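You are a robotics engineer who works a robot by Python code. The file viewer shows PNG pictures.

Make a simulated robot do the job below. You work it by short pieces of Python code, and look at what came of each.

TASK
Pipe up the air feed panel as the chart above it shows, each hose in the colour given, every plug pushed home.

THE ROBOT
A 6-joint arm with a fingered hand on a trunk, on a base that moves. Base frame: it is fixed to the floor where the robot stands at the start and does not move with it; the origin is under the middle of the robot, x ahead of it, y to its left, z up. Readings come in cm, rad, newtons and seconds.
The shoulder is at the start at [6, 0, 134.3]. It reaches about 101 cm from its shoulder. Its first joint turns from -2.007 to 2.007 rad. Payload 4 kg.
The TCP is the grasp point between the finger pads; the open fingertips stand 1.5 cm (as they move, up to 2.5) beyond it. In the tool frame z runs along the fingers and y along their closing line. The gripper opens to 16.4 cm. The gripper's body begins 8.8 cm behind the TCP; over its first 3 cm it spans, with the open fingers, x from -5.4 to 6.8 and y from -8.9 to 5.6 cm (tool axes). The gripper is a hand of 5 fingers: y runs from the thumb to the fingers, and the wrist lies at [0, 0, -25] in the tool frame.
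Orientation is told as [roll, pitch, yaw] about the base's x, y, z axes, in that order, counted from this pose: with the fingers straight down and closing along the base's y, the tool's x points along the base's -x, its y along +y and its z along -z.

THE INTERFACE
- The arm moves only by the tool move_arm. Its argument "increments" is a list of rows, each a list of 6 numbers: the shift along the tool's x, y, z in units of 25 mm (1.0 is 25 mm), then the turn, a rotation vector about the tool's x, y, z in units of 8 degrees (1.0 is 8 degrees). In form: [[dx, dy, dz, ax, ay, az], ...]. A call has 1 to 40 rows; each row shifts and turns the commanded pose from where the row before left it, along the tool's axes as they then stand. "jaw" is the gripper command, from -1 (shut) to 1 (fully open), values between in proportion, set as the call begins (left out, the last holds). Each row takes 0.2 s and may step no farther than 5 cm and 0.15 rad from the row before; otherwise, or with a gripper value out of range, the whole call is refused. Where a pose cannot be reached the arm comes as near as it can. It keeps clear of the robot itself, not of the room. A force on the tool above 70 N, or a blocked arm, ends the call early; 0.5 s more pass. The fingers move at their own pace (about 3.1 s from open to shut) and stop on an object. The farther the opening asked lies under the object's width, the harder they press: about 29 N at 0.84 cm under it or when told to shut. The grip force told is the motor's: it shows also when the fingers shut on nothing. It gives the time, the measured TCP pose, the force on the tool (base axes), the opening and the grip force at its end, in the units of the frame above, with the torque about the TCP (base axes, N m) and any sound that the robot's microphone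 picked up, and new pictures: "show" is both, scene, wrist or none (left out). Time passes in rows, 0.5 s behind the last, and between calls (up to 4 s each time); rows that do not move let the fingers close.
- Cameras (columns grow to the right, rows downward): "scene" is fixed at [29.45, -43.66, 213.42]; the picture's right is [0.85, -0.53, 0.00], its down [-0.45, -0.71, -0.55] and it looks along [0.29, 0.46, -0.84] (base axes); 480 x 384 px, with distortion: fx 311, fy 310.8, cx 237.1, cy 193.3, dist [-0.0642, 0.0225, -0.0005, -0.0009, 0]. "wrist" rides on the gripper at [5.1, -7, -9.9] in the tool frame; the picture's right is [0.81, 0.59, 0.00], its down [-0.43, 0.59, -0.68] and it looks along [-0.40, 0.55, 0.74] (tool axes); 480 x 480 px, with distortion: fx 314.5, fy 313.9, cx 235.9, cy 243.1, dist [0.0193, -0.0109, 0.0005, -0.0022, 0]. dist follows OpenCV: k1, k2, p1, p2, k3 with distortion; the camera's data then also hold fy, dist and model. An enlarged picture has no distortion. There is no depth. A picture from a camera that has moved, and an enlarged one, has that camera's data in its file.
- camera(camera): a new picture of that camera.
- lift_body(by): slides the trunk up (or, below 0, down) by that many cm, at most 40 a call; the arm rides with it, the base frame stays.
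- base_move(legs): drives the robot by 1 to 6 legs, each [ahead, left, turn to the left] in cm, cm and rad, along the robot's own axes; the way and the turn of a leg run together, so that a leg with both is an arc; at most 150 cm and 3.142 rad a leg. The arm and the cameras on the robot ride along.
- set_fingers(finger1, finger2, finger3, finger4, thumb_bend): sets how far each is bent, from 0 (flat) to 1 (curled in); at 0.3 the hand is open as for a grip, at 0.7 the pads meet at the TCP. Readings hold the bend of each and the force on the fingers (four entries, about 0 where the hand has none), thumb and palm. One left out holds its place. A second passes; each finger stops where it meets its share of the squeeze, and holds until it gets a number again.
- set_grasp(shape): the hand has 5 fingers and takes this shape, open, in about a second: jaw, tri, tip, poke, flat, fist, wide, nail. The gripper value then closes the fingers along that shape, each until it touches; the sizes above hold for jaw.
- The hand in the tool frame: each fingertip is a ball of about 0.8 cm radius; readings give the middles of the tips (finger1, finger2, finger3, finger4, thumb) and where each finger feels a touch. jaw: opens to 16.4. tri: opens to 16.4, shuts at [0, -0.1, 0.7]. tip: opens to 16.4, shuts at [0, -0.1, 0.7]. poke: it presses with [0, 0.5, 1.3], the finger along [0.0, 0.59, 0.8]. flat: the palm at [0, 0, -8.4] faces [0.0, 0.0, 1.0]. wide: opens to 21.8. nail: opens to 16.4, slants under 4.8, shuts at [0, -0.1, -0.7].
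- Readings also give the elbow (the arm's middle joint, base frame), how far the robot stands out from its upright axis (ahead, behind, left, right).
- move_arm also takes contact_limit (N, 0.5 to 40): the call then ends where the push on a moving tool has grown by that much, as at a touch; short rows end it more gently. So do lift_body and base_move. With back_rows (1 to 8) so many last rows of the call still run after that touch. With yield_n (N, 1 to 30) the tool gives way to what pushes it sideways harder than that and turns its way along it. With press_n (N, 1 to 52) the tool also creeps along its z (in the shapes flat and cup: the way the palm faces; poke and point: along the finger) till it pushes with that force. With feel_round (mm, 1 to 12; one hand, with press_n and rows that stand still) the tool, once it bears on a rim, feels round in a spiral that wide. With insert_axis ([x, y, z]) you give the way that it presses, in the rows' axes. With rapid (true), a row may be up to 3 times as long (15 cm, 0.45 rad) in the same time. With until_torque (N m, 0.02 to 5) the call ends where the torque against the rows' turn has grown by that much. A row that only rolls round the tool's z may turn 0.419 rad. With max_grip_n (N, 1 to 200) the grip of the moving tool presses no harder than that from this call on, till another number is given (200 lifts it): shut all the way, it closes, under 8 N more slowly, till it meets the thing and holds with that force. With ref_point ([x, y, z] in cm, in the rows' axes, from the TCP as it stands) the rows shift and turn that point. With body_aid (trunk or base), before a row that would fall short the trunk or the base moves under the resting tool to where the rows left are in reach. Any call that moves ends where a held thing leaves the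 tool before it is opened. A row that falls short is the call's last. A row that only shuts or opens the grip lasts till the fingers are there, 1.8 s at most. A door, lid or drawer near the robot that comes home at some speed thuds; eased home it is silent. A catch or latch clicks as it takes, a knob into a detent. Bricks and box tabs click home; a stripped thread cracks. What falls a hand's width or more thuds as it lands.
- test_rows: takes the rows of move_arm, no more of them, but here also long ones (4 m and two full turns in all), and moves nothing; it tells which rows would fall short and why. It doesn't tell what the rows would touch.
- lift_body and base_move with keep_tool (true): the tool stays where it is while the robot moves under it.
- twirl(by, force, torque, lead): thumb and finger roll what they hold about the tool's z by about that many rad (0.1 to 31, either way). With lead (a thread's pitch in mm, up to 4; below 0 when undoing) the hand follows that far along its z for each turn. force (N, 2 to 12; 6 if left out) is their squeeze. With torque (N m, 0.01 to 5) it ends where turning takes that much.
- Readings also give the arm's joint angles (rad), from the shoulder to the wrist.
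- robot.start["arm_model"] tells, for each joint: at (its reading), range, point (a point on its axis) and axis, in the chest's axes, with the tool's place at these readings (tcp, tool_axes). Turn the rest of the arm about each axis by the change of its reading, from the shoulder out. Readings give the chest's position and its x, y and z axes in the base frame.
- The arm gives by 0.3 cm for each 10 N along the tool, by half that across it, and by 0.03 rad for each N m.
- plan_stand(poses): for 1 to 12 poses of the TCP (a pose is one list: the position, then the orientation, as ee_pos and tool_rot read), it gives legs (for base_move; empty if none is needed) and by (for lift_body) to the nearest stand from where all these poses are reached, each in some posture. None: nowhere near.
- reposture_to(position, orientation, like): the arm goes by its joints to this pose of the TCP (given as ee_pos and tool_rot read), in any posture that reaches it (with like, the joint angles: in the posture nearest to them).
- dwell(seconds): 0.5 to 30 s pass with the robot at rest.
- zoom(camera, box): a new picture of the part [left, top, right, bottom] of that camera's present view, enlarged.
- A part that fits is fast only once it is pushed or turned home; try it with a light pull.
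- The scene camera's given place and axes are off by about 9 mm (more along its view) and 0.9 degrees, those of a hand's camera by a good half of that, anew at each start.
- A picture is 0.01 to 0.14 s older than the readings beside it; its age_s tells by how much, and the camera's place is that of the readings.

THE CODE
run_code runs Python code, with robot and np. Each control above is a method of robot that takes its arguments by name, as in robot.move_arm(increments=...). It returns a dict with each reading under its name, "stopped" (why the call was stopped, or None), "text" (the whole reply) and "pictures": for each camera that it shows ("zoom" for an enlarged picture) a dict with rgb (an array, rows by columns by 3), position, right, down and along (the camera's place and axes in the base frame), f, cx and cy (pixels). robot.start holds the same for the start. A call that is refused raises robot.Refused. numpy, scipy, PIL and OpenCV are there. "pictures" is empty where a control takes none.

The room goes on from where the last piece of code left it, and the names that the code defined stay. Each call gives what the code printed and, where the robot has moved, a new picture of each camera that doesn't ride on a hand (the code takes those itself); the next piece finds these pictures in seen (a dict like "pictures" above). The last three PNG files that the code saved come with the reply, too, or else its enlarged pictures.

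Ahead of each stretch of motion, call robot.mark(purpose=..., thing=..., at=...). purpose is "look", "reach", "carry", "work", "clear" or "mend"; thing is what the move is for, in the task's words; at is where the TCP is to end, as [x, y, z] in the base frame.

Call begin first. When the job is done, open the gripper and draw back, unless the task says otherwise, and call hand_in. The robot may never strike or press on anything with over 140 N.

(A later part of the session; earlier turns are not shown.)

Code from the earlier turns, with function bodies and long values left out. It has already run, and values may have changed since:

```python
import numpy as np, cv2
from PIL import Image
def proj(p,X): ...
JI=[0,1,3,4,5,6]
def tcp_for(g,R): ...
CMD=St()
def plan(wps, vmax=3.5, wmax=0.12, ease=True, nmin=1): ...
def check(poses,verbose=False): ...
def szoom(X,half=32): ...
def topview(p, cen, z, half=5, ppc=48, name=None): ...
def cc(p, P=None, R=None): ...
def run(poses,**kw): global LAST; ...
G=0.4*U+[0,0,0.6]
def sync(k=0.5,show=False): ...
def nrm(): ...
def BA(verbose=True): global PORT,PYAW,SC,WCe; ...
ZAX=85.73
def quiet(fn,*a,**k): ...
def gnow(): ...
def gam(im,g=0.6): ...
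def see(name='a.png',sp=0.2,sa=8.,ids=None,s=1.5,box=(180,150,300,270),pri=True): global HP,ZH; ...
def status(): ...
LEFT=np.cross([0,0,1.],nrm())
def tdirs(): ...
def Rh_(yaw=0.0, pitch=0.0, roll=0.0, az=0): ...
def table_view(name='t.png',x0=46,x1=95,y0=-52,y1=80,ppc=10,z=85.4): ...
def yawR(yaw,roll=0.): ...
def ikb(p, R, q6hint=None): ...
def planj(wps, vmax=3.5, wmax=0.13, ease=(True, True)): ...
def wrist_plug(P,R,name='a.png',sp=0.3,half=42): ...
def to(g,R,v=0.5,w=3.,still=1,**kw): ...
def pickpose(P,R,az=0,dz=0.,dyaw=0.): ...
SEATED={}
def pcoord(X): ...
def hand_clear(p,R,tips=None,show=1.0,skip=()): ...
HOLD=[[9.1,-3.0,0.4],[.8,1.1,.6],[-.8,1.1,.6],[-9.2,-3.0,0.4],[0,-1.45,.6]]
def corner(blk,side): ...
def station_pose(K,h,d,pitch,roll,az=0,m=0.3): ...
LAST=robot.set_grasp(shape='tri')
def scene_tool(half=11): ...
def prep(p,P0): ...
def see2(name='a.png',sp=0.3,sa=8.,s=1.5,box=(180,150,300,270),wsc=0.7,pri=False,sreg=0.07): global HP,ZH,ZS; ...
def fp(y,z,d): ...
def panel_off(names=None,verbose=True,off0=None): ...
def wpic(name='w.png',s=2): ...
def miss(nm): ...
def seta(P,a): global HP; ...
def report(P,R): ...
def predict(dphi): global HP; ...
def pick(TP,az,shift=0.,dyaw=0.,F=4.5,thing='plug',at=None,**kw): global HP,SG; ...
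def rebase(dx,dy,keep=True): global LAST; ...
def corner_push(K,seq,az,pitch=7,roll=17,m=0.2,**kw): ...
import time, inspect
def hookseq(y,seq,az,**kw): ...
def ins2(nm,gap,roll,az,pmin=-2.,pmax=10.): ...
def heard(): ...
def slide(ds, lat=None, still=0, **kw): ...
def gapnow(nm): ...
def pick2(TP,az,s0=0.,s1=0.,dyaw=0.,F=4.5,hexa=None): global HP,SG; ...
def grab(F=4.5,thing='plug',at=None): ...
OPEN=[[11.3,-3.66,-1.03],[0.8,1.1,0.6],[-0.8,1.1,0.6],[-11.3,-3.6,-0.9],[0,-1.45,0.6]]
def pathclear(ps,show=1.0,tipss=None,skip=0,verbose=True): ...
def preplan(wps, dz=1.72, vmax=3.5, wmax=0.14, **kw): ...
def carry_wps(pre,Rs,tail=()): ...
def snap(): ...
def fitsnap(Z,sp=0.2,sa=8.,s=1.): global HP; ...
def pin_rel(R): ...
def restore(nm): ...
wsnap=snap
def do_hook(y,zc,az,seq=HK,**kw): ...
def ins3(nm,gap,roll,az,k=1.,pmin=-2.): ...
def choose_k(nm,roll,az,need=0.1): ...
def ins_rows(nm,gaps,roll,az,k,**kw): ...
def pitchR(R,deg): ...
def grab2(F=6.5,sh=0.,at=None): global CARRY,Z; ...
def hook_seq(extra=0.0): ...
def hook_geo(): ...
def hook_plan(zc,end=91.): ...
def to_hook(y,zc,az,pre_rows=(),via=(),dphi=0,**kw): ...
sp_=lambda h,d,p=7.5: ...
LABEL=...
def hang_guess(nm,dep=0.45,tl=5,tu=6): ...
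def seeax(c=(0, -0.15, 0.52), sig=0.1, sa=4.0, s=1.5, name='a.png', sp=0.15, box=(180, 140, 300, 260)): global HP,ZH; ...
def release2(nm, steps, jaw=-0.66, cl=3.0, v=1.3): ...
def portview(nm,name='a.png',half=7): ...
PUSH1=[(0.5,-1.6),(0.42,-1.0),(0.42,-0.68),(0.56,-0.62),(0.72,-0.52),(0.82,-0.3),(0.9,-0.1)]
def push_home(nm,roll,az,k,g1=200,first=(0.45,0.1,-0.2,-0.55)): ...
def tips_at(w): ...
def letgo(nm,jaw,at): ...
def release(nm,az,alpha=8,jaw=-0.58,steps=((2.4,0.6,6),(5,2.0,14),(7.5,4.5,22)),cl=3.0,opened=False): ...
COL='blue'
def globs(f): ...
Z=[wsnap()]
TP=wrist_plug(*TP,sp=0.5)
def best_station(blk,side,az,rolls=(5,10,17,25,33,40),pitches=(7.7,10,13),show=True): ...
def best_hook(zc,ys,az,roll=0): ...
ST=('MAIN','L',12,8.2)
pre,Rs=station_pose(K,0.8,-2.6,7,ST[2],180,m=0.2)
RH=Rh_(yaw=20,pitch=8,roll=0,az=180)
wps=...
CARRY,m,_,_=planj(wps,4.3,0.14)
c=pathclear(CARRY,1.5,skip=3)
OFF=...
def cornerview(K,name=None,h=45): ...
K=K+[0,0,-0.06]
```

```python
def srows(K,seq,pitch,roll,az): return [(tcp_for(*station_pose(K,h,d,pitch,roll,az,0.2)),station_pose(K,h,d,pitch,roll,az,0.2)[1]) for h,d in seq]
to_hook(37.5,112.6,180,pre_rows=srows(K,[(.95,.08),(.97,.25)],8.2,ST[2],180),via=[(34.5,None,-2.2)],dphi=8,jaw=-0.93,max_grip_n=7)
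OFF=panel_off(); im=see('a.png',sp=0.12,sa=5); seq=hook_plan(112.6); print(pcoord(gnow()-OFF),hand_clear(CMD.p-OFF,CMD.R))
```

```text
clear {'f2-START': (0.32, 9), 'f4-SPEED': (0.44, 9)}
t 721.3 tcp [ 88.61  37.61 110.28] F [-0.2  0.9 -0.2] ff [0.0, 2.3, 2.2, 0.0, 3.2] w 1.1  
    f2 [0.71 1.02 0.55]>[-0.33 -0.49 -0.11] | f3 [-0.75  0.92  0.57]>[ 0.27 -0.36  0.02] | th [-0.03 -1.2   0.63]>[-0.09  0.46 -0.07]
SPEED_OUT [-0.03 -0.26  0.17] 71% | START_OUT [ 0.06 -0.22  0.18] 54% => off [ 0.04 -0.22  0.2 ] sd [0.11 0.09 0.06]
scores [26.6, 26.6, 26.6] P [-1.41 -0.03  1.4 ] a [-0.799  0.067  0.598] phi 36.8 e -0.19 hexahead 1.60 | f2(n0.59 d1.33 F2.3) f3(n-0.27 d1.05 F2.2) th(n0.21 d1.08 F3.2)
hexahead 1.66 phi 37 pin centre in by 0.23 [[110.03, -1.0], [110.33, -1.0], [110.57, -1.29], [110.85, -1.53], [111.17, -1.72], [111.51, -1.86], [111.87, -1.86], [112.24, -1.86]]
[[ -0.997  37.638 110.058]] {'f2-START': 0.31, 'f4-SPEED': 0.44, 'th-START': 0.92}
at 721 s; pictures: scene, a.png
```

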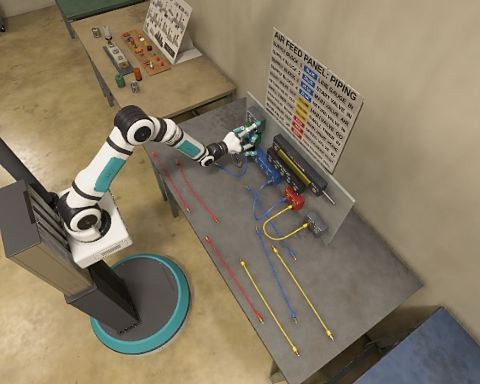

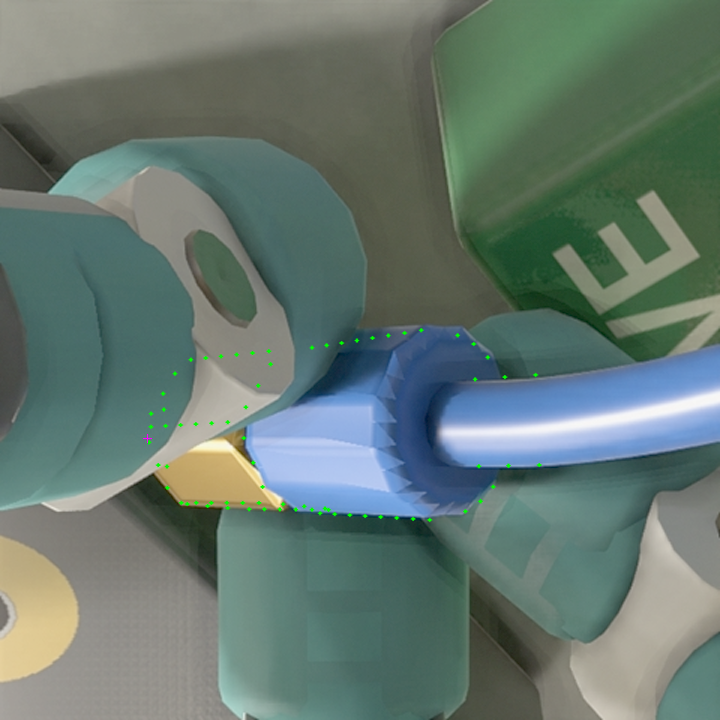

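```python
HK2=[(-2.45,-0.82,1.5),(-2.15,-0.82,1.5),(-1.92,-1.05,1.3),(-1.65,-1.3,1.2),(-1.35,-1.52,1.0),(-1.04,-1.7,.8),(-.7,-1.78,.6),(-.4,-1.8,.5)]
do_hook(37.6,112.6,180,HK2,jaw=-1,max_grip_n=7.5)
seta((0,-0.15,1.9),(-0.0,0.03,1)); im=seeax(s=1.2,sa=6)
```

```text
t 723.3 tcp [ 87.81  37.55 112.41] F [-0.8 -0.1 -1.3] ff [0.0, 3.6, 2.9, 0.0, 4.6] w 1.0  
    f2 [0.66 0.86 0.63]>[-0.37 -0.44 -0.02] | f3 [-0.73  0.86  0.6 ]>[ 0.32 -0.48 -0.14] | th [ 0.   -1.04  0.52]>[-0.01  0.31 -0.05]
scores [21.7, 21.7, 21.6] P [ 0.04 -0.18  1.69] a [0.046 0.095 0.994] phi 92.6 e 0.00 hexahead 1.11 | f2(n0.67 d1.32 F3.6) f3(n-0.72 d1.35 F2.9) th(n0.02 d0.74 F4.6)
at 723 s; pictures: scene, a.png
```

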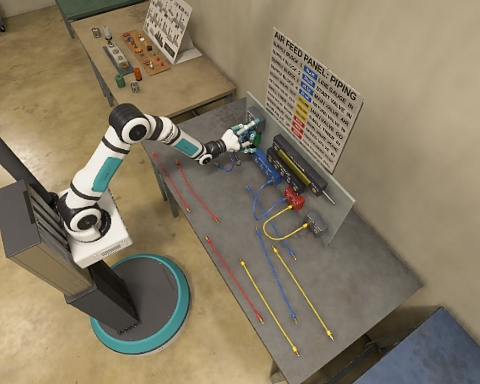

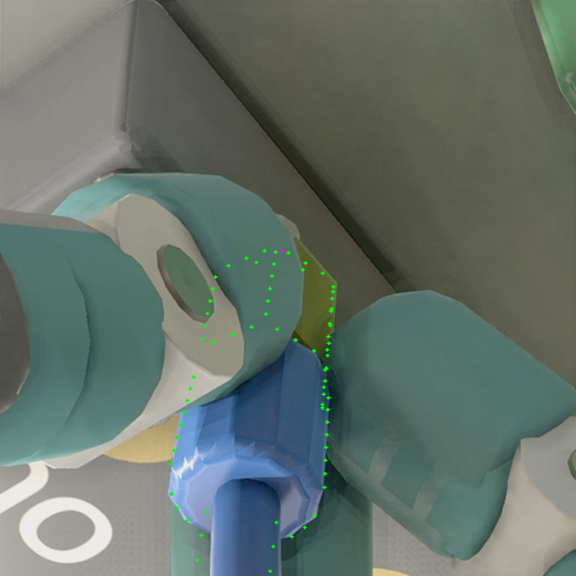

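```python
def to_port(nm,roll,az,via,k=1,gap=1.0,v=3.0):
    robot.mark(purpose='carry',thing='%s hose plug to %s'%(COL,LABEL[nm]),at=list(map(float,PORT[nm]-3.5*nrm())))
    g,R=ins3(nm,gap,roll,az,k); ps=plan([(g_,CMD.R.copy() if R_ is None else (R if isinstance(R_,str) else R_)) for g_,R_ in via]+[(g,R)],v,0.11,True)
    if not(quiet(check,ps)>0.02 and pathclear(ps,1.,(None,),skip=2)>0.1): check(ps); raise RuntimeError('path')
    quiet(run,ps); status(); tdirs(); sync(0.5)
hookseq(37.7,[(112.17,-1.8,.5),(112.15,-1.8,.5)],180,max_grip_n=16)
seta((0.02,-0.18,1.8),(0.0,0.06,1))
NM,ROLL='S1',-38; g,R=ins3(NM,1.0,ROLL,180,1)
to_port(NM,ROLL,180,[(fp(37.6,111.6,-3.4),None),(g-2.5*nrm()+[0,1.0,4.5],'end')])
OFF=panel_off(); im=see2('a.png',sp=0.1,sa=3); miss(NM); KK=choose_k(NM,ROLL,180); im=table_view('t.png',x0=55,x1=98,y0=10,y1=72,ppc=14)
```

```text
t 728.1 tcp [ 87.81  37.65 112.36] F [ 1.2  0.4 -0.8] ff [0.0, 9.9, 7.3, 0.0, 12.6] w 1.06  
    f2 [0.77 0.84 0.63]>[-0.43 -0.32 -0.15] | f3 [-0.69  0.82  0.46]>[ 0.37 -0.39  0.05] | th [ 0.04 -0.92  0.34]>[-0.05  0.16  0.17]
clear {}
t 730.8 tcp [86.47 35.37 93.59] F [-0.5  0.1 -0.4] ff [0.0, 7.9, 9.7, 0.1, 11.8] w 1.07  
    f2 [0.77 0.84 0.63]>[-0.28 -0.33 -0.14] | f3 [-0.69  0.71  0.49]>[ 0.27 -0.48  0.12] | th [ 0.04 -0.92  0.34]>[0.04 0.19 0.05]
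START_OUT [ 0.1  -0.07  0.19] 62% | S1 [ 0.04 -0.12  0.15] 67% | S2 [ 0.03 -0.13  0.17] 100% => off [ 0.04 -0.13  0.16] sd [0.1  0.05 0.03]
scores [33.7, 33.7] sreg [-0.02 -0.04] P [-0.07 -0.25  1.99] a [-0.125 -0.047  0.991] phi 82.8 e 0.08 hexahead 1.54 | f2(n0.66 d1.22 F7.9) f3(n-0.80 d1.20 F9.7) th(n-0.10 d0.75 F11.8)
pin end: gap 0.79 left -0.02 up 0.33 | tilt left -0.4 up 9.3
k 0.4 {'f4-START': 0.19, 'f2-SUPPLY': 0.55, 'f3-SUPPLY': 0.61, 'th-SUPPLY': 0.77}
at 733 s; pictures: scene, a.png, t.png
```

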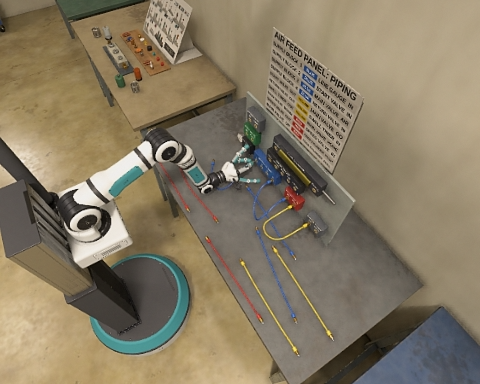

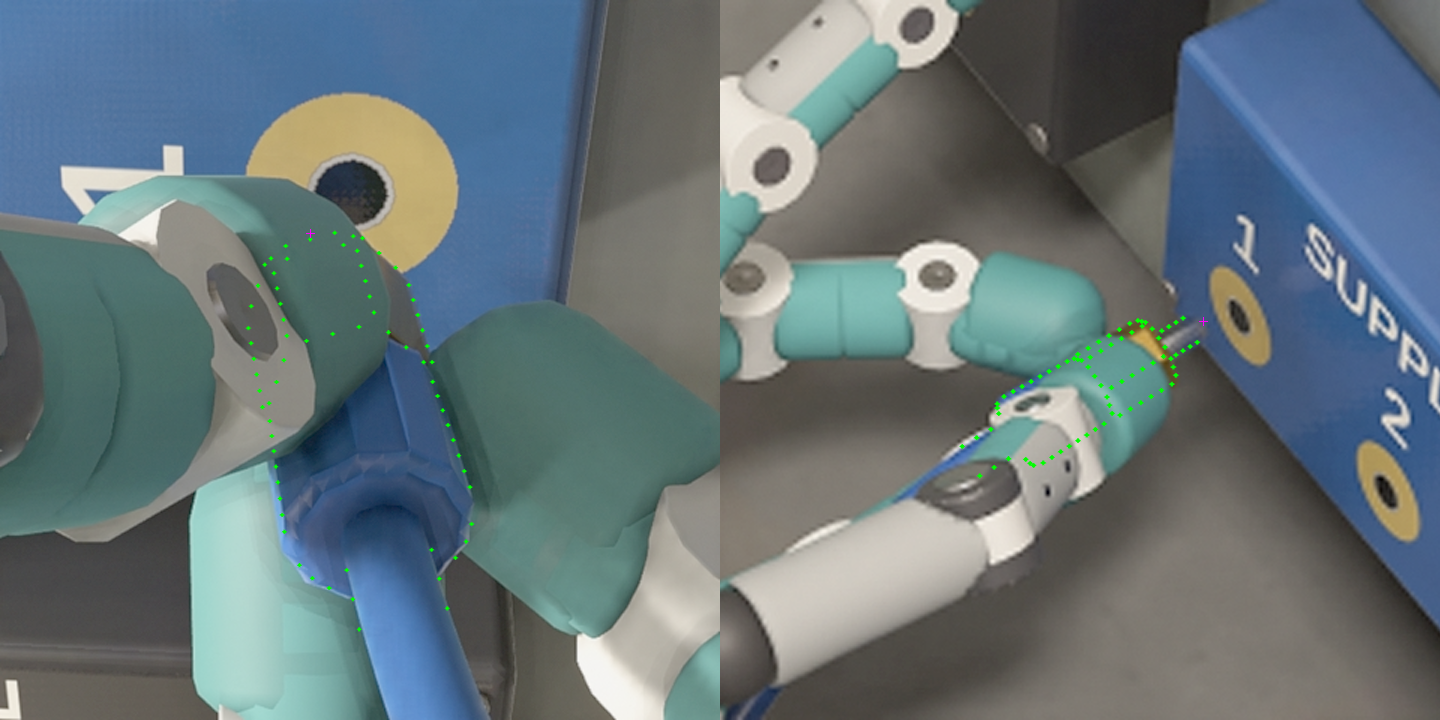

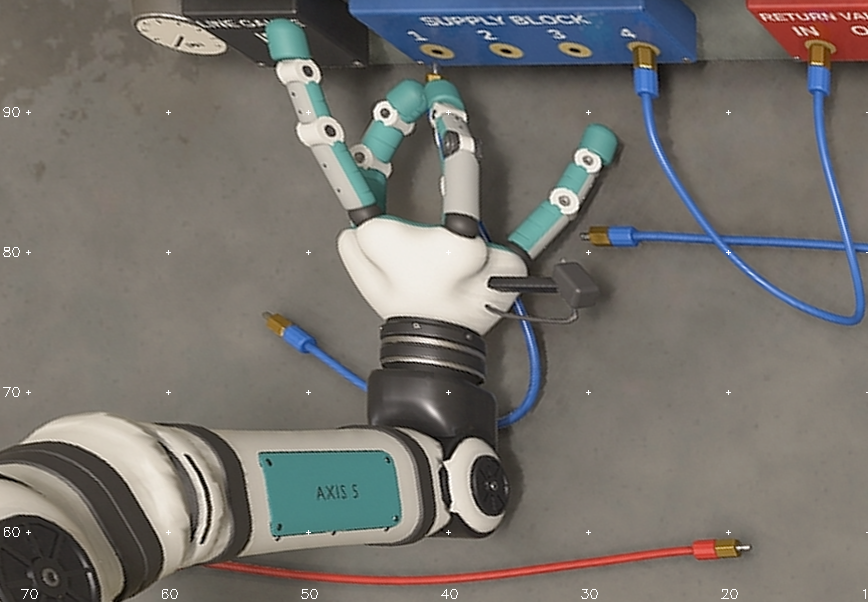

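```python
def scan_roll(nm,rolls,az,k=1):
    out=[]
    for r_ in rolls:
        g,R=ins3(nm,-1.05,r_,az,k); hc=hand_clear(tcp_for(g,R)-OFF,R,None,0.9); hc={n_:v for n_,v in hc.items() if n_[:2] in('f1','f4','wr','ca','pa','ne') or 'plug' in n_ or 'TABLE' in n_}
        q=ikb(tcp_for(g,R),R,LAST['joint angles'][6])[0]; out.append((min(hc.values(),default=0.9),r_)); print(r_,np.degrees(q[JI]).round(0),hc)
    return out
sc=scan_roll(NM,(-48,-54,-60,-66),180); ROLL=[r_ for v,r_ in sc if v>0.25][0]; print(ROLL)
g,R=ins3(NM,0.35,ROLL,180,1); to(g,R,v=0.4,w=6,still=0,max_grip_n=200); sync(0.4)
OFF=panel_off(); im=see2('a.png',sp=0.08,sa=3); miss(NM)
```

```text
-48 [  -8.   65.   94.   12.  -63. -142.] {'f4-START': -0.24}
-54 [  -8.   66.   94.   13.  -63. -149.] {'f4-START': 0.28}
-60 [  -9.   66.   93.   14.  -64. -155.] {}
-66 [  -9.   66.   93.   15.  -65. -161.] {'f4-GAUGE': 0.35}
-54
t 734.2 tcp [86.92 35.47 93.68] F [ 0.3  0.6 -0.6] ff [0.1, 16.3, 15.6, 0.0, 23.9] w 1.04  
START_IN [ 0.01 -0.13  0.11] 75% | GAUGE [-0.02 -0.17  0.18] 100% | S1 [ 0.1  -0.03  0.16] 54% | S2 [ 0.05 -0.05  0.18] 100% => off [ 0.07 -0.05  0.16] sd [0.06 0.04 0.03]
scores [34.9, 34.9] sreg [-0.01 -0.01] P [-0.02 -0.28  2.07] a [-0.12  -0.105  0.987] phi 83.1 e 0.17 hexahead 1.58 | f2(n0.61 d1.13 F16.3) f3(n-0.81 d1.12 F15.6) th(n-0.23 d0.75 F23.9)
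pin end: gap 0.31 left -0.19 up 0.04 | tilt left -2.2 up 2.5
at 734 s; pictures: scene, a.png
```

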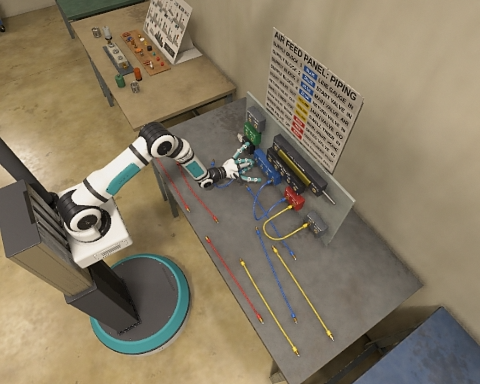

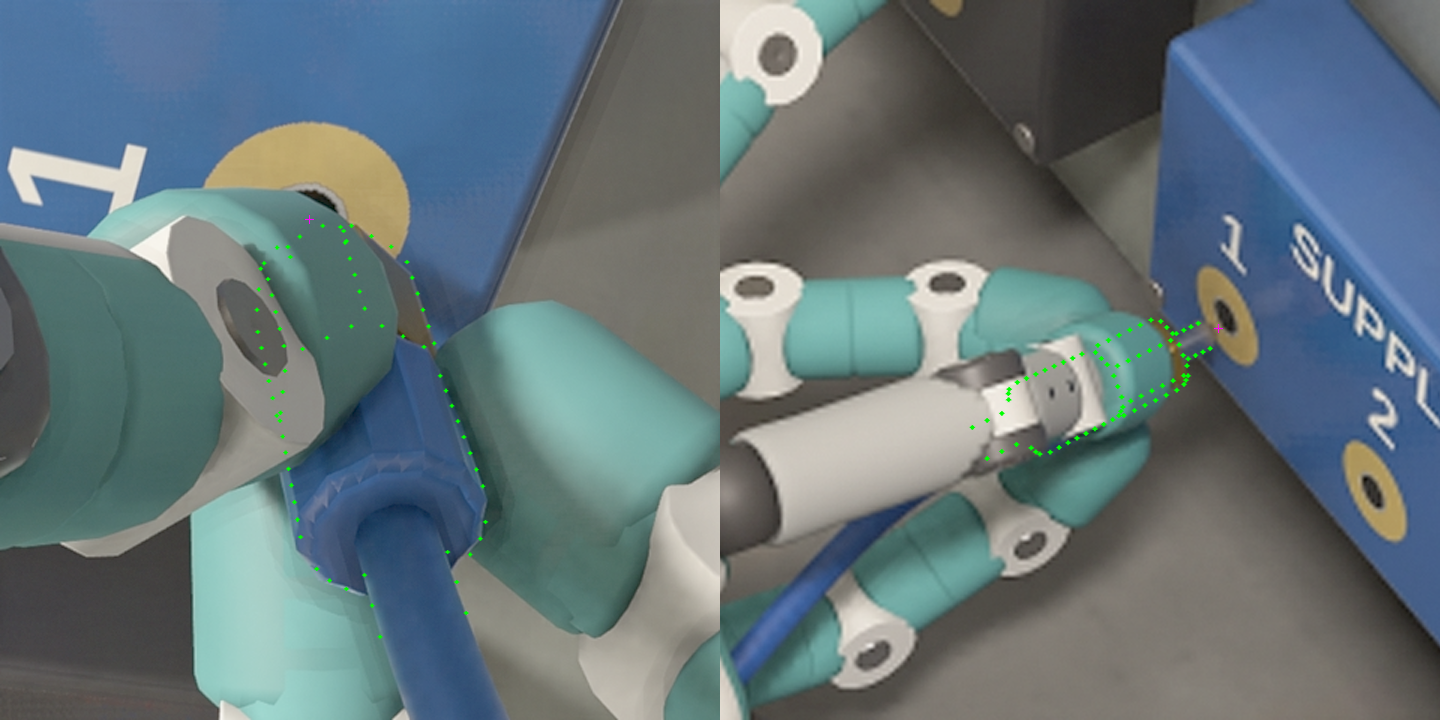

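```python
ROLL=-57; sc=scan_roll(NM,(ROLL,),180)
if sc[0][0]>0.1:
    ok=push_home(NM,ROLL,180,1,first=(0.25,0.05,-0.25,-0.55)); print(ok)
im=table_view('t.png',x0=55,x1=98,y0=10,y1=72,ppc=14); wpic()
```

```text
-57 [  -8.   64.   95.   11.  -60. -151.] {'f4-START': 0.53}
t 735.4 tcp [87.77 35.53 93.78] F [-4.1 -0.5  1.1] ff [0.0, 16.6, 16.1, 0.0, 25.9] w 1.05  
t 736.4 tcp [88.82 35.55 93.78] F [-14.1  -1.5   3.4] ff [0.0, 17.7, 17.1, 0.0, 30.1] w 1.06  ['heard: snap']
t 737.1 tcp [87.94 35.54 93.78] F [ 4.4 -0.4  0.1] ff [0.1, 17.0, 15.7, 0.0, 25.3] w 1.06  
gap at the pull -0.73
True
at 737 s; pictures: scene, t.png, w.png
```

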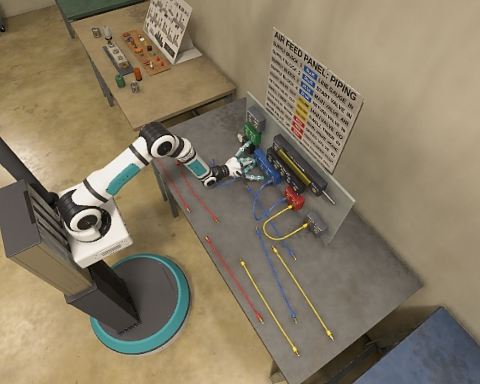

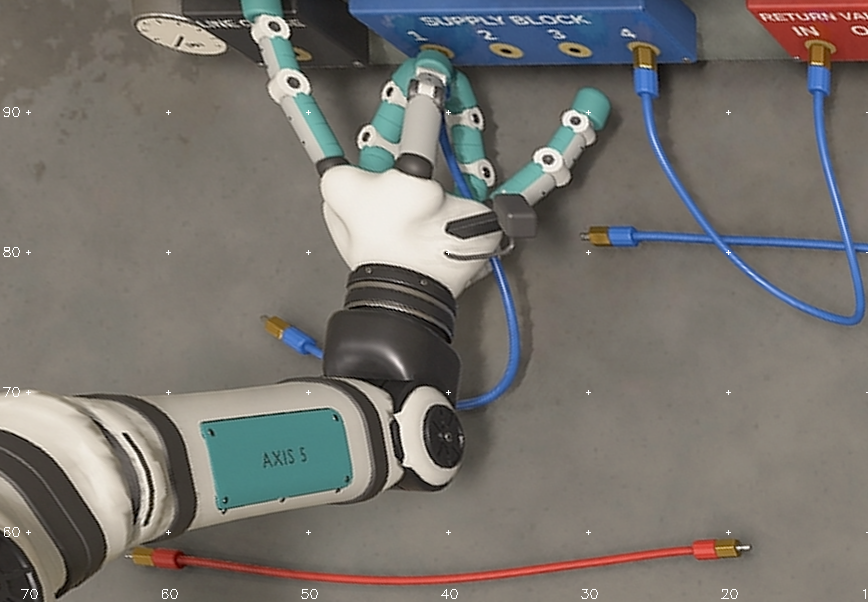

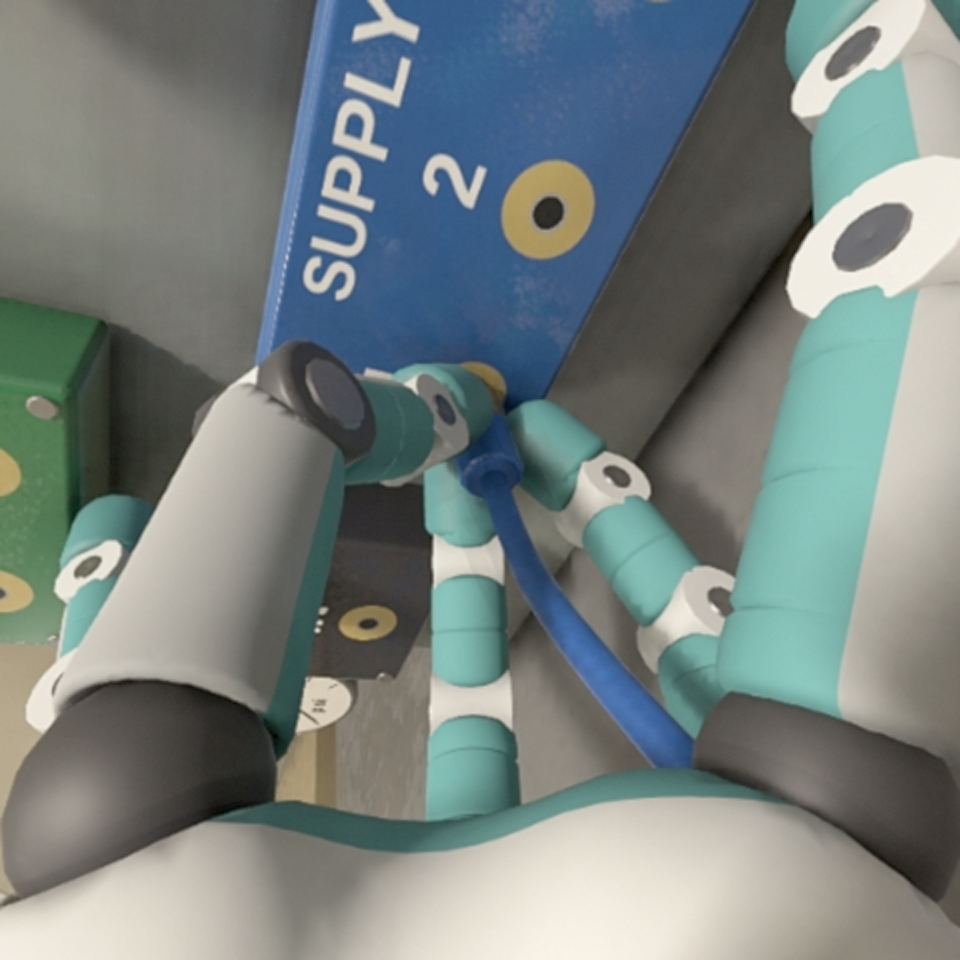

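```python
release(NM,180,alpha=12,steps=((2.4,1.2,3),(5,3.0,10),(7.5,5.5,20)),cl=None)
portview(NM,half=8); im=table_view('t.png',x0=55,x1=98,y0=10,y1=72,ppc=14); wpic()
```

```text
t 738.2 tcp [88.12 35.54 93.78] F [ 0.2 -0.  -0.3] ff [0.1, 0.0, 0.0, 2.3, 0.1] w 2.68  
t 738.9 tcp [88.12 35.54 93.78] F [ 1.3 -1.8 -7.5] ff [0.0, 0.0, 0.1, 10.7, 0.0] w 3.58  
u [-0.01  0.71  0.71]
clear {'f2-plug S1': (0.36, 2), 'f4-START': (0.59, 0)}
t 741.3 tcp [82.57 40.79 99.29] F [-0.5  0.8 -0.1] ff [0.0, 0.0, 0.0, 0.0, 0.0] w 3.58
at 741 s; pictures: scene, a.png, t.png, w.png
```

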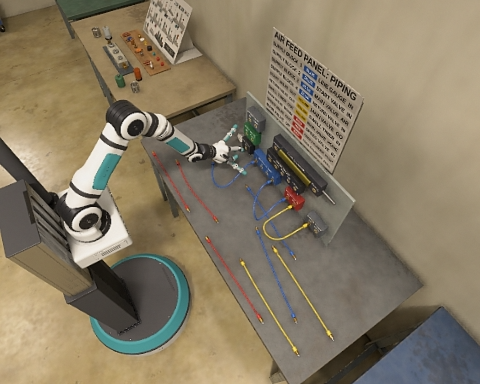

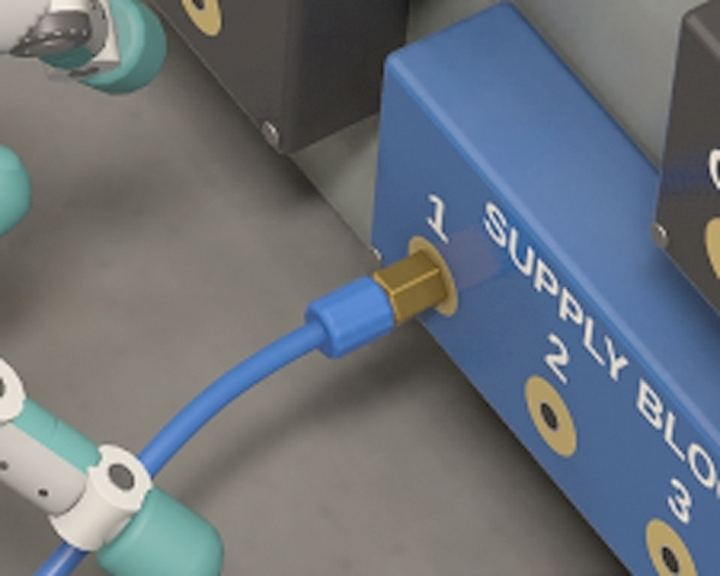

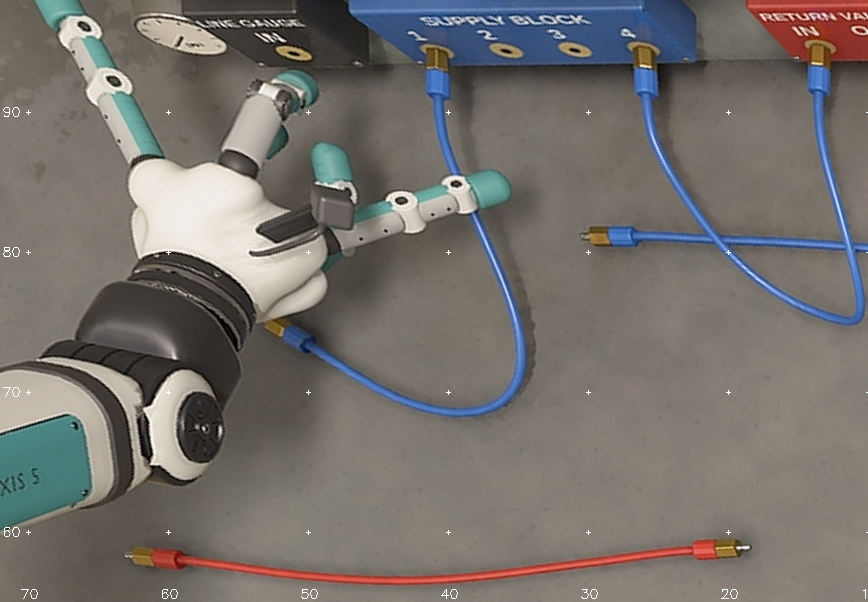

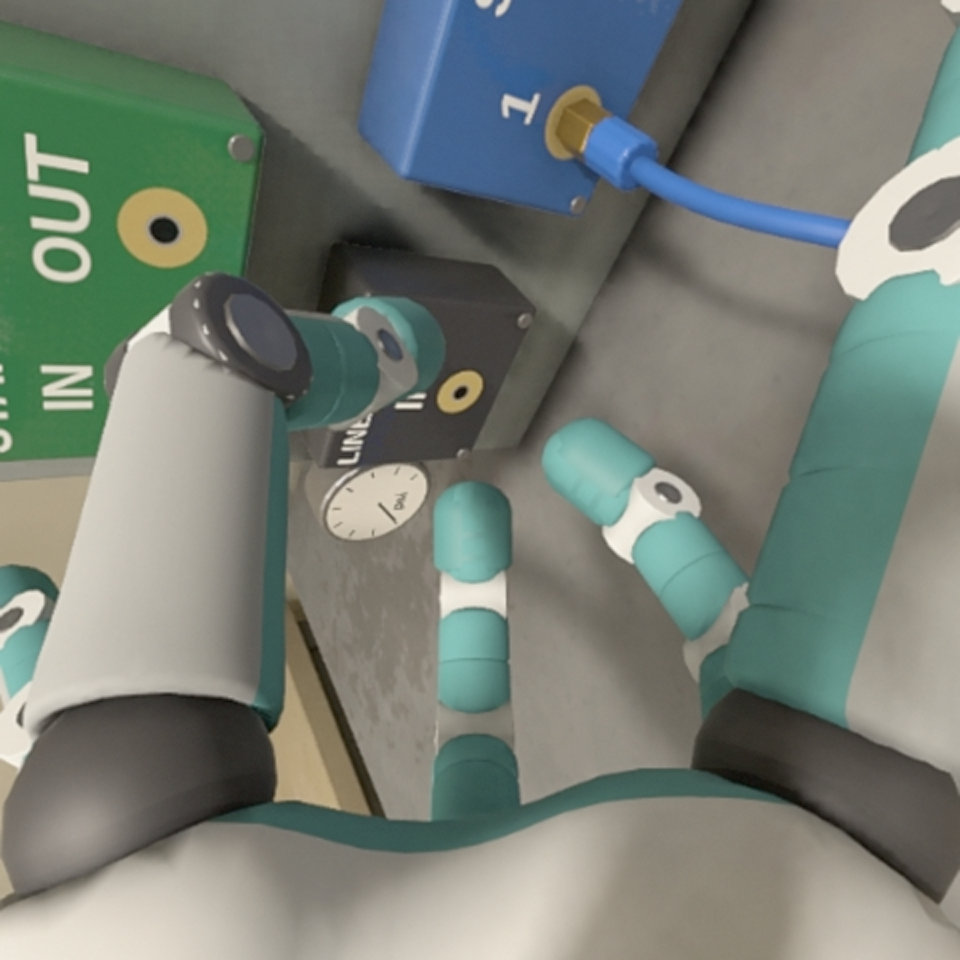

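```python
TP=(np.array([75.2,52.6,ZAX]),yawR(56)); g,R=pickpose(*TP,180,2.4)
wps=[(np.array([78.,45,99.]),0.4),(g+[0,-1,3.5],0.95),(g,R)]
ps,m,c1,c2=planj(wps,4.0,0.14); c=pathclear(ps,2,(OPEN,))
if c>0.5 and m>0.04:
    robot.mark(purpose='reach',thing='blue hose, second plug',at=list(map(float,tcp_for(g-[0,0,2.4],R))))
    quiet(run,ps,jaw=-0.66); status(); sync(0.6)
    TP=wrist_plug(*TP,sp=0.5)
    pc=cc(robot.camera(camera='wrist')['pictures']['wrist']); topview(pc,g[:2],85.7,5,50,'t.png')
```

```text
rows 12 margin 11 end q [ -20.   59.   71.   -0.   50. -126.] table 5.8 2.3 face 3.0 10.3
clear {}
t 744.3 tcp [74.17 51.43 88.9 ] F [ 0.  -0.8  0.7] ff [0.0, 0.0, 0.1, 0.2, 0.0] w 2.72  
wrist plug [74.99 52.16 85.78] d [-0.21 -0.44  0.05] yaw 57.4 score 35.2 meas-cmd [-0.04 -0.02 -0.01]
at 744 s; pictures: scene, a.png, t.png
```

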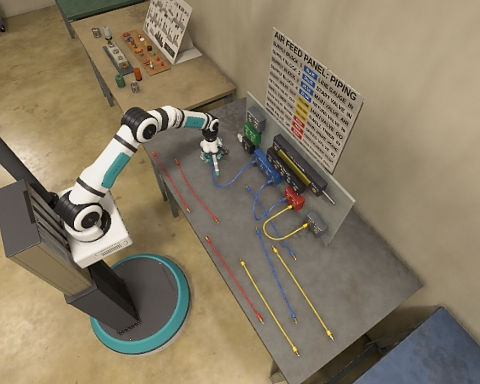

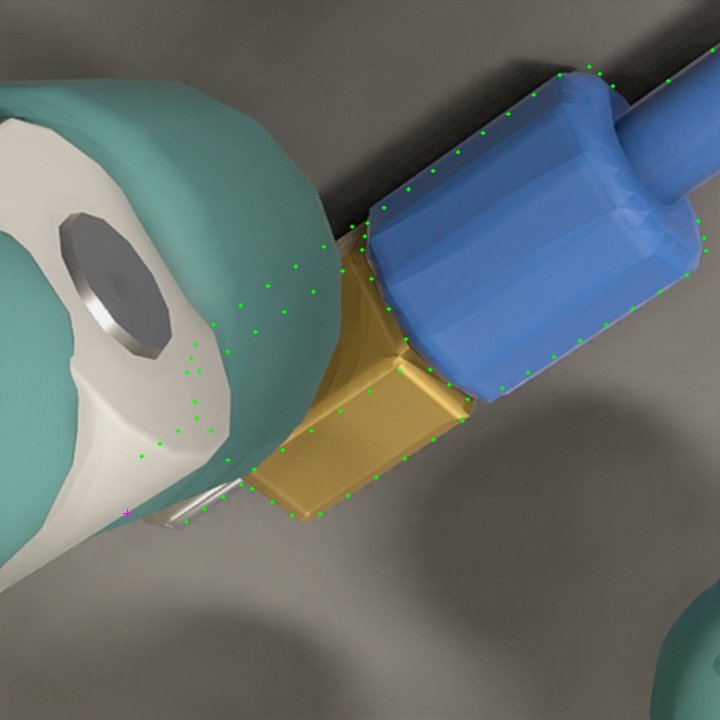

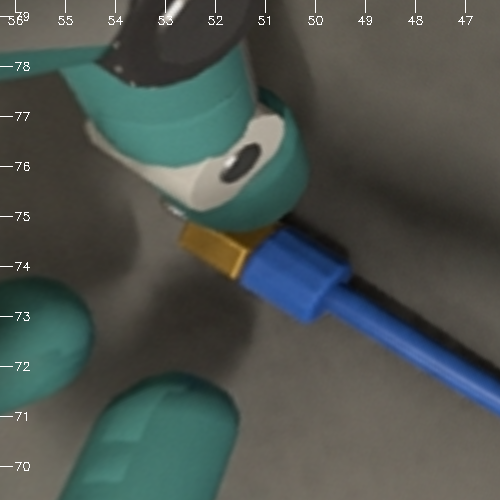

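```python
print(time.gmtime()[3:6],LAST['clock'],gnow().round(2),TP[0].round(2),SEATED)
pick2(TP,180)
ST=('SPEED','L',12,9.5)
K=corner(*ST[:2])+OFF; pre,Rs=station_pose(K,0.8,-2.6,7,ST[2],180,m=0.2); g=gnow()
wps=carry_wps(pre,Rs,[(np.array([73.5,47.5,101.]),0.68),(np.array([78.,46,112.]),0.88),(np.array([83.5,45.3,119.]),0.98)])
CARRY,m,_,_=planj(wps,3.6,0.14); c=pathclear(CARRY,1.5,skip=3)
for p,R_ in CARRY[::2]: print((p+R_@G).round(1),'pin dir',(-R_[:,0]).round(2),'f1',(p+R_@np.array(OPEN[0])).round(1))
Image.fromarray(gam(wsnap()['rgb'],.6)).save('a.png')
```

```text
(13, 37, 27) 744.3 [74.25 51.29 88.28] [74.99 52.16 85.78] {'S4': 'blue', 'RET_IN': 'blue', 'RET_OUT': 'yellow', 'DW_IN': 'yellow', 'S1': 'blue'}
touch at 85.88 [0.1, 0.0, 1.7, 0.0, 1.9, 0.1] [-1.7, -0.4, 3.6]     f2 [1.31 1.71 0.57]>None | f3 [-1.31  1.78  0.67]>[ 0.07 -0.06  0.93] | th [ 0.   -2.16  0.57]>[-0.21 -0.09  0.96]
rows 18 margin 23 end q [ -18.   31.  105.   26.  -42. -120.] table 1.1 24.8 face 4.2 0.9
clear {}
[74.2 50.9 87.1] pin dir [0.54 0.84 0.01] f1 [70.9 39.5 88.7]
[73.8 50.3 90. ] pin dir [0.59 0.79 0.18] f1 [69.6 39.2 89.9]
[73.3 49.5 92.3] pin dir [0.61 0.69 0.4 ] f1 [68.1 39.  90. ]
[72.9 49.  94.4] pin dir [0.56 0.59 0.58] f1 [67.5 39.2 90. ]
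[73.3 47.8 99.3] pin dir [0.45 0.5  0.74] f1 [68.2 39.  93. ]
[ 74.8  46.8 105.5] pin dir [0.34 0.42 0.84] f1 [70.4 38.8 97.9]
[ 77.8  46.  111.7] pin dir [0.25 0.34 0.91] f1 [ 74.   38.8 103. ]
[ 81.7  45.4 117.4] pin dir [0.16 0.27 0.95] f1 [ 78.5  39.  107.9]
[ 86.5  45.2 120.4] pin dir [0.12 0.22 0.97] f1 [ 83.6  39.3 110.4]
at 745 s; pictures: scene, a.png
```

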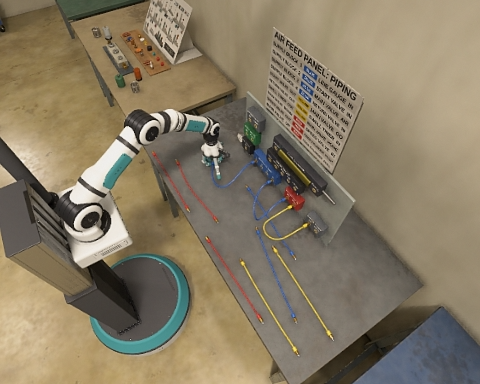

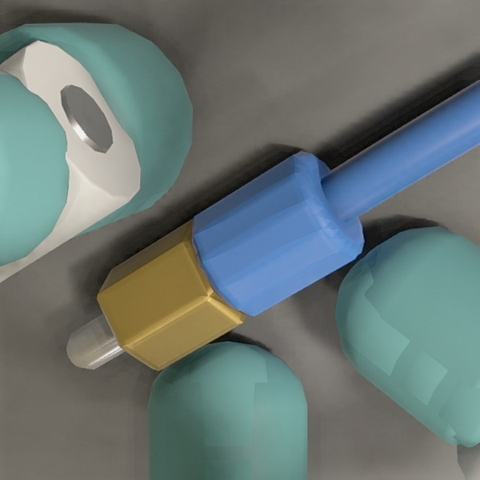

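```python
if grab2():
    sync(0.5); OFF=panel_off(); K=corner(*ST[:2])+OFF
Image.fromarray(np.hstack([gam(Z[-1]['rgb'],.6),cornerview(K)])).save('a.png'); wpic()
Image.fromarray(gam(cv2.resize(szoom(gnow()+[-3,-3,-6],34)['rgb'],None,fx=2,fy=2),.8)).save('b.png')
```

```text
t 746.4 tcp [73.99 50.97 86.5 ] F [0.1 0.2 3. ] ff [0.0, 3.6, 2.2, 0.0, 4.9] w 1.59  
    f2 [0.78 1.23 0.62]>[ 0.09 -0.52  0.19] | f3 [-0.81  1.22  0.6 ]>[ 0.   -0.58  0.  ] | th [-0.01 -1.28  0.62]>[0.02 0.51 0.03]
t 750.5 tcp [ 87.06  45.37 120.83] F [1.1 0.  0.5] ff [0.0, 2.9, 2.3, 0.0, 5.1] w 1.62  
    f2 [0.73 1.06 0.44]>[ 0.04 -0.63  0.07] | f3 [-0.82  1.16  0.63]>[ 0.05 -0.68  0.02] | th [-0.05 -1.49  0.65]>[ 0.02  0.72 -0.09]
SPEED_IN [-0.02 -0.13  0.2 ] 100% => off [ 0.02 -0.11  0.18] sd [0.14 0.07 0.05]
at 751 s; pictures: scene, a.png, w.png, b.png
```

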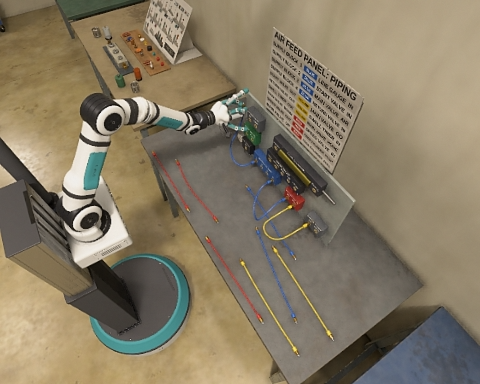

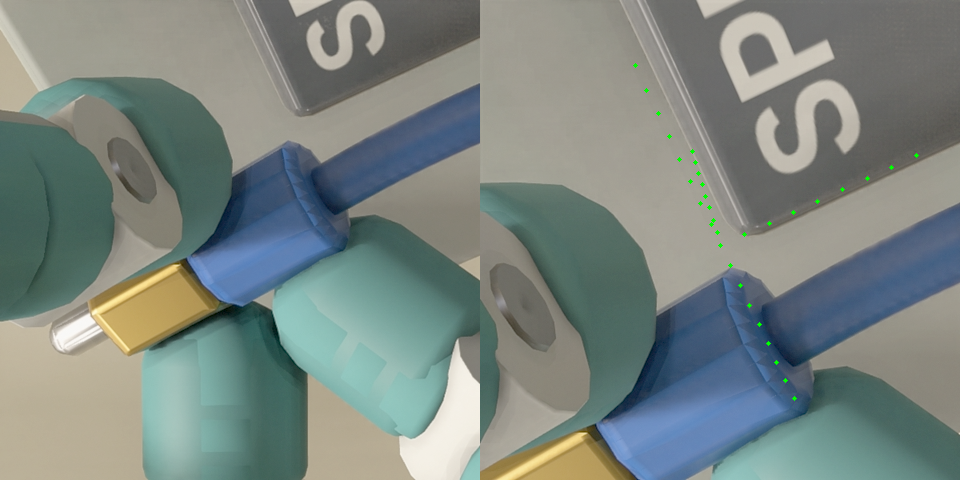

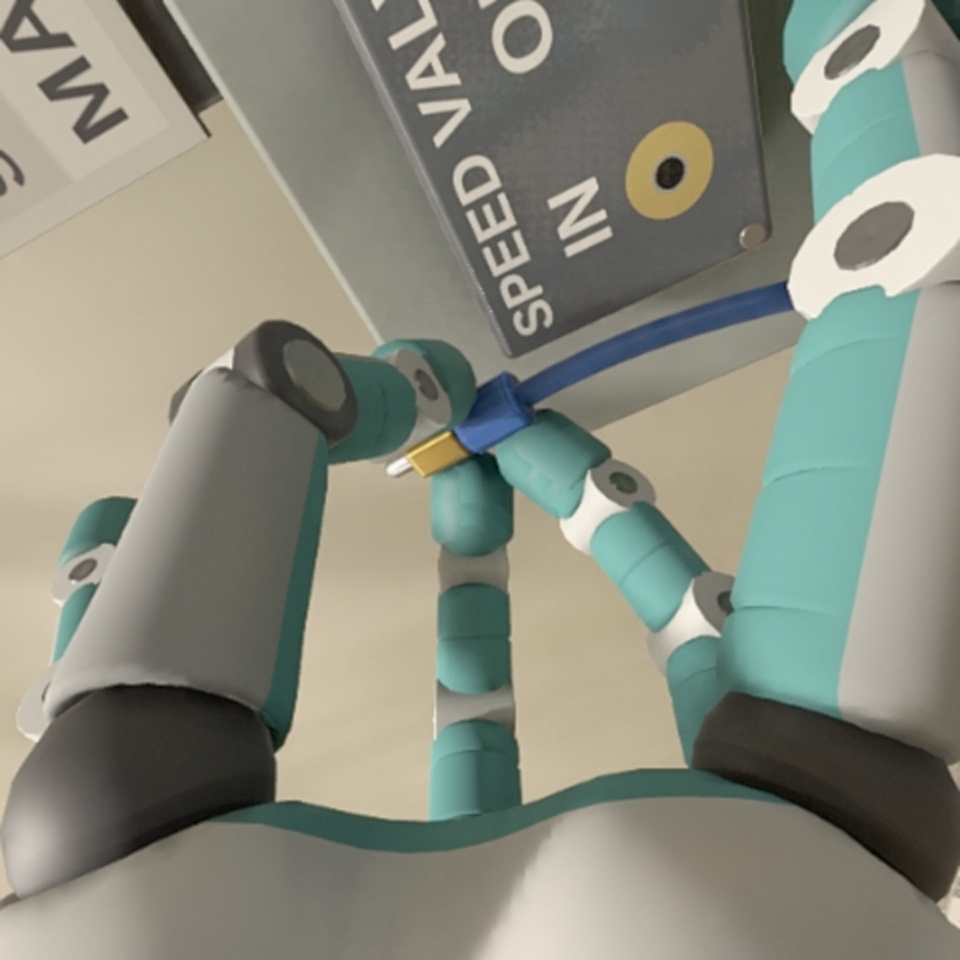

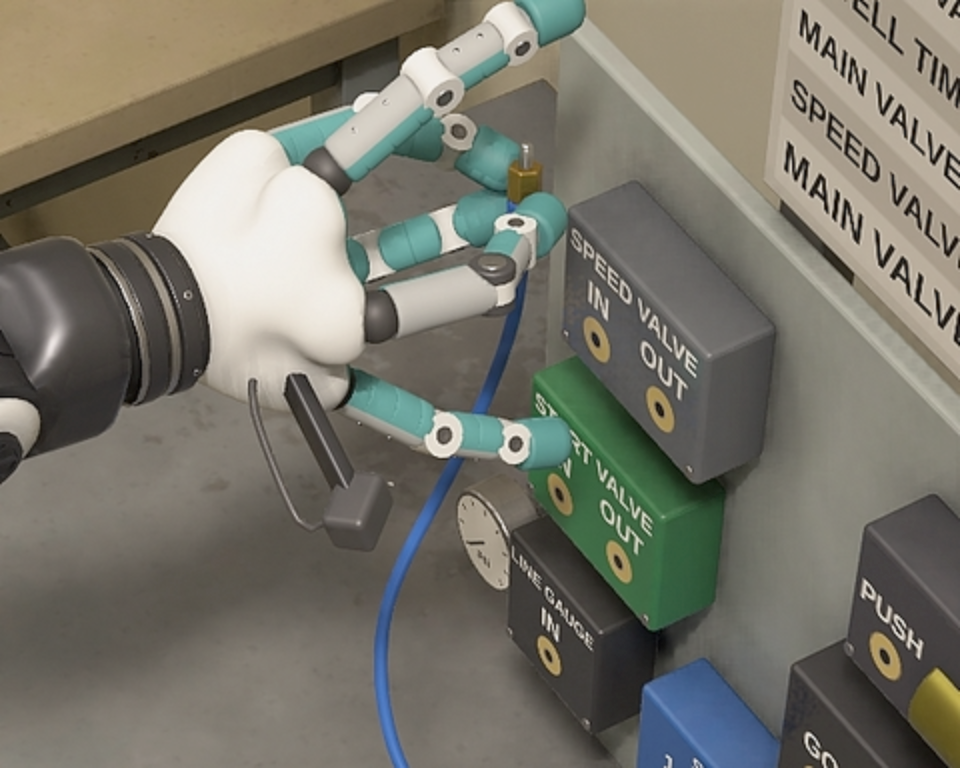

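```python
K=K+[0,0.02,-0.06]
robot.mark(purpose='work',thing='blue hose plug',at=list(map(float,K+[-0.5,0,0.9])))
corner_push(K,PUSH1+[(.93,.08)],180,pitch=8,roll=ST[2])
predict(33); im=see2('a.png',s=1.2)
```

```text
t 752.3 tcp [ 89.7  45.4 120.6] F [-0.6 -0.8  0.3] ff [0.0, 1.6, 1.9, 0.0, 3.6] w 1.55  
    f2 [0.92 0.97 0.51]>[-0.2  -0.52 -0.3 ] | f3 [-0.78  0.98  0.48]>[-0.04 -0.46  0.09] | th [-0.03 -1.18  0.5 ]>[ 0.01  0.45 -0.13]
scores [58.9, 58.8] sreg [-0.07 -0.06] P [-1.26 -0.19  1.18] a [-0.853  0.04   0.521] phi 31.4 e -0.09 hexahead 1.44 | f2(n0.57 d1.37 F1.6) f3(n-0.35 d1.24 F1.9) th(n0.06 d0.94 F3.6)
at 752 s; pictures: scene, a.png
```

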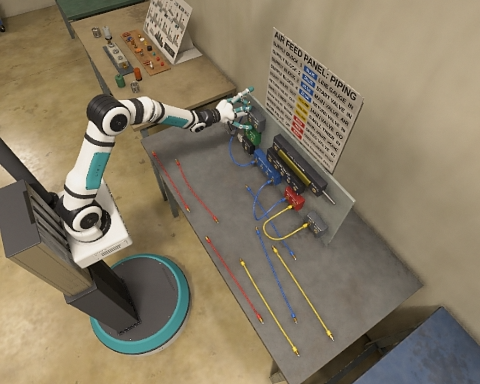

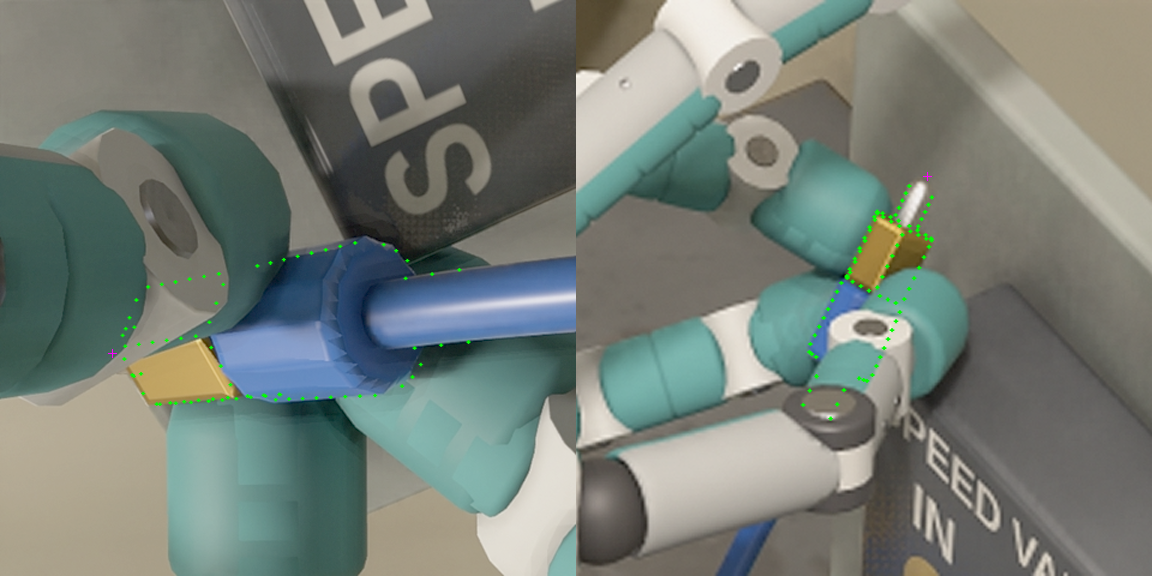

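```python
to_hook(37.6,112.6,180,pre_rows=srows(K,[(.98,.28),(1.02,.45),(1.04,.57)],10,ST[2],180),via=[(41,114,-2.6)],dphi=12,jaw=-0.93,max_grip_n=7)
OFF=panel_off(); im=see('a.png',sp=0.12,sa=5); seq=hook_plan(112.6); print(pcoord(gnow()-OFF),hand_clear(CMD.p-OFF,CMD.R))
```

```text
clear {'f4-SPEED': (0.38, 11), 'f2-START': (0.45, 11)}
t 755.1 tcp [ 88.5   37.67 110.5 ] F [ 0.4 -0.1  0.1] ff [0.0, 1.0, 1.3, 0.1, 1.7] w 1.46  
    f2 [0.88 1.02 0.63]>[-0.38 -0.4  -0.4 ] | f3 [-0.78  0.98  0.48]>[ 0.18 -0.43  0.17] | th [-0.03 -1.18  0.5 ]>[-0.07  0.36 -0.13]
SPEED_OUT [ 0.13 -0.19  0.25] 62% | START_OUT [ 0.02 -0.27  0.23] 96% => off [ 0.07 -0.23  0.22] sd [0.08 0.07 0.03]
scores [35.6, 35.6, 35.6] P [-1.36 -0.12  1.42] a [-0.781 -0.036  0.624] phi 38.6 e -0.16 hexahead 1.63 | f2(n0.79 d1.32 F1.0) f3(n-0.37 d1.12 F1.3) th(n0.12 d1.13 F1.7)
hexahead 1.62 phi 39 pin centre in by 0.26 [[110.1, -1.0], [110.4, -1.0], [110.64, -1.26], [110.91, -1.49], [111.22, -1.67], [111.55, -1.79], [111.89, -1.82], [112.24, -1.82]]
[[ -1.136  37.704 110.259]] {'f2-START': 0.38, 'f4-SPEED': 0.6}
at 755 s; pictures: scene, a.png
```

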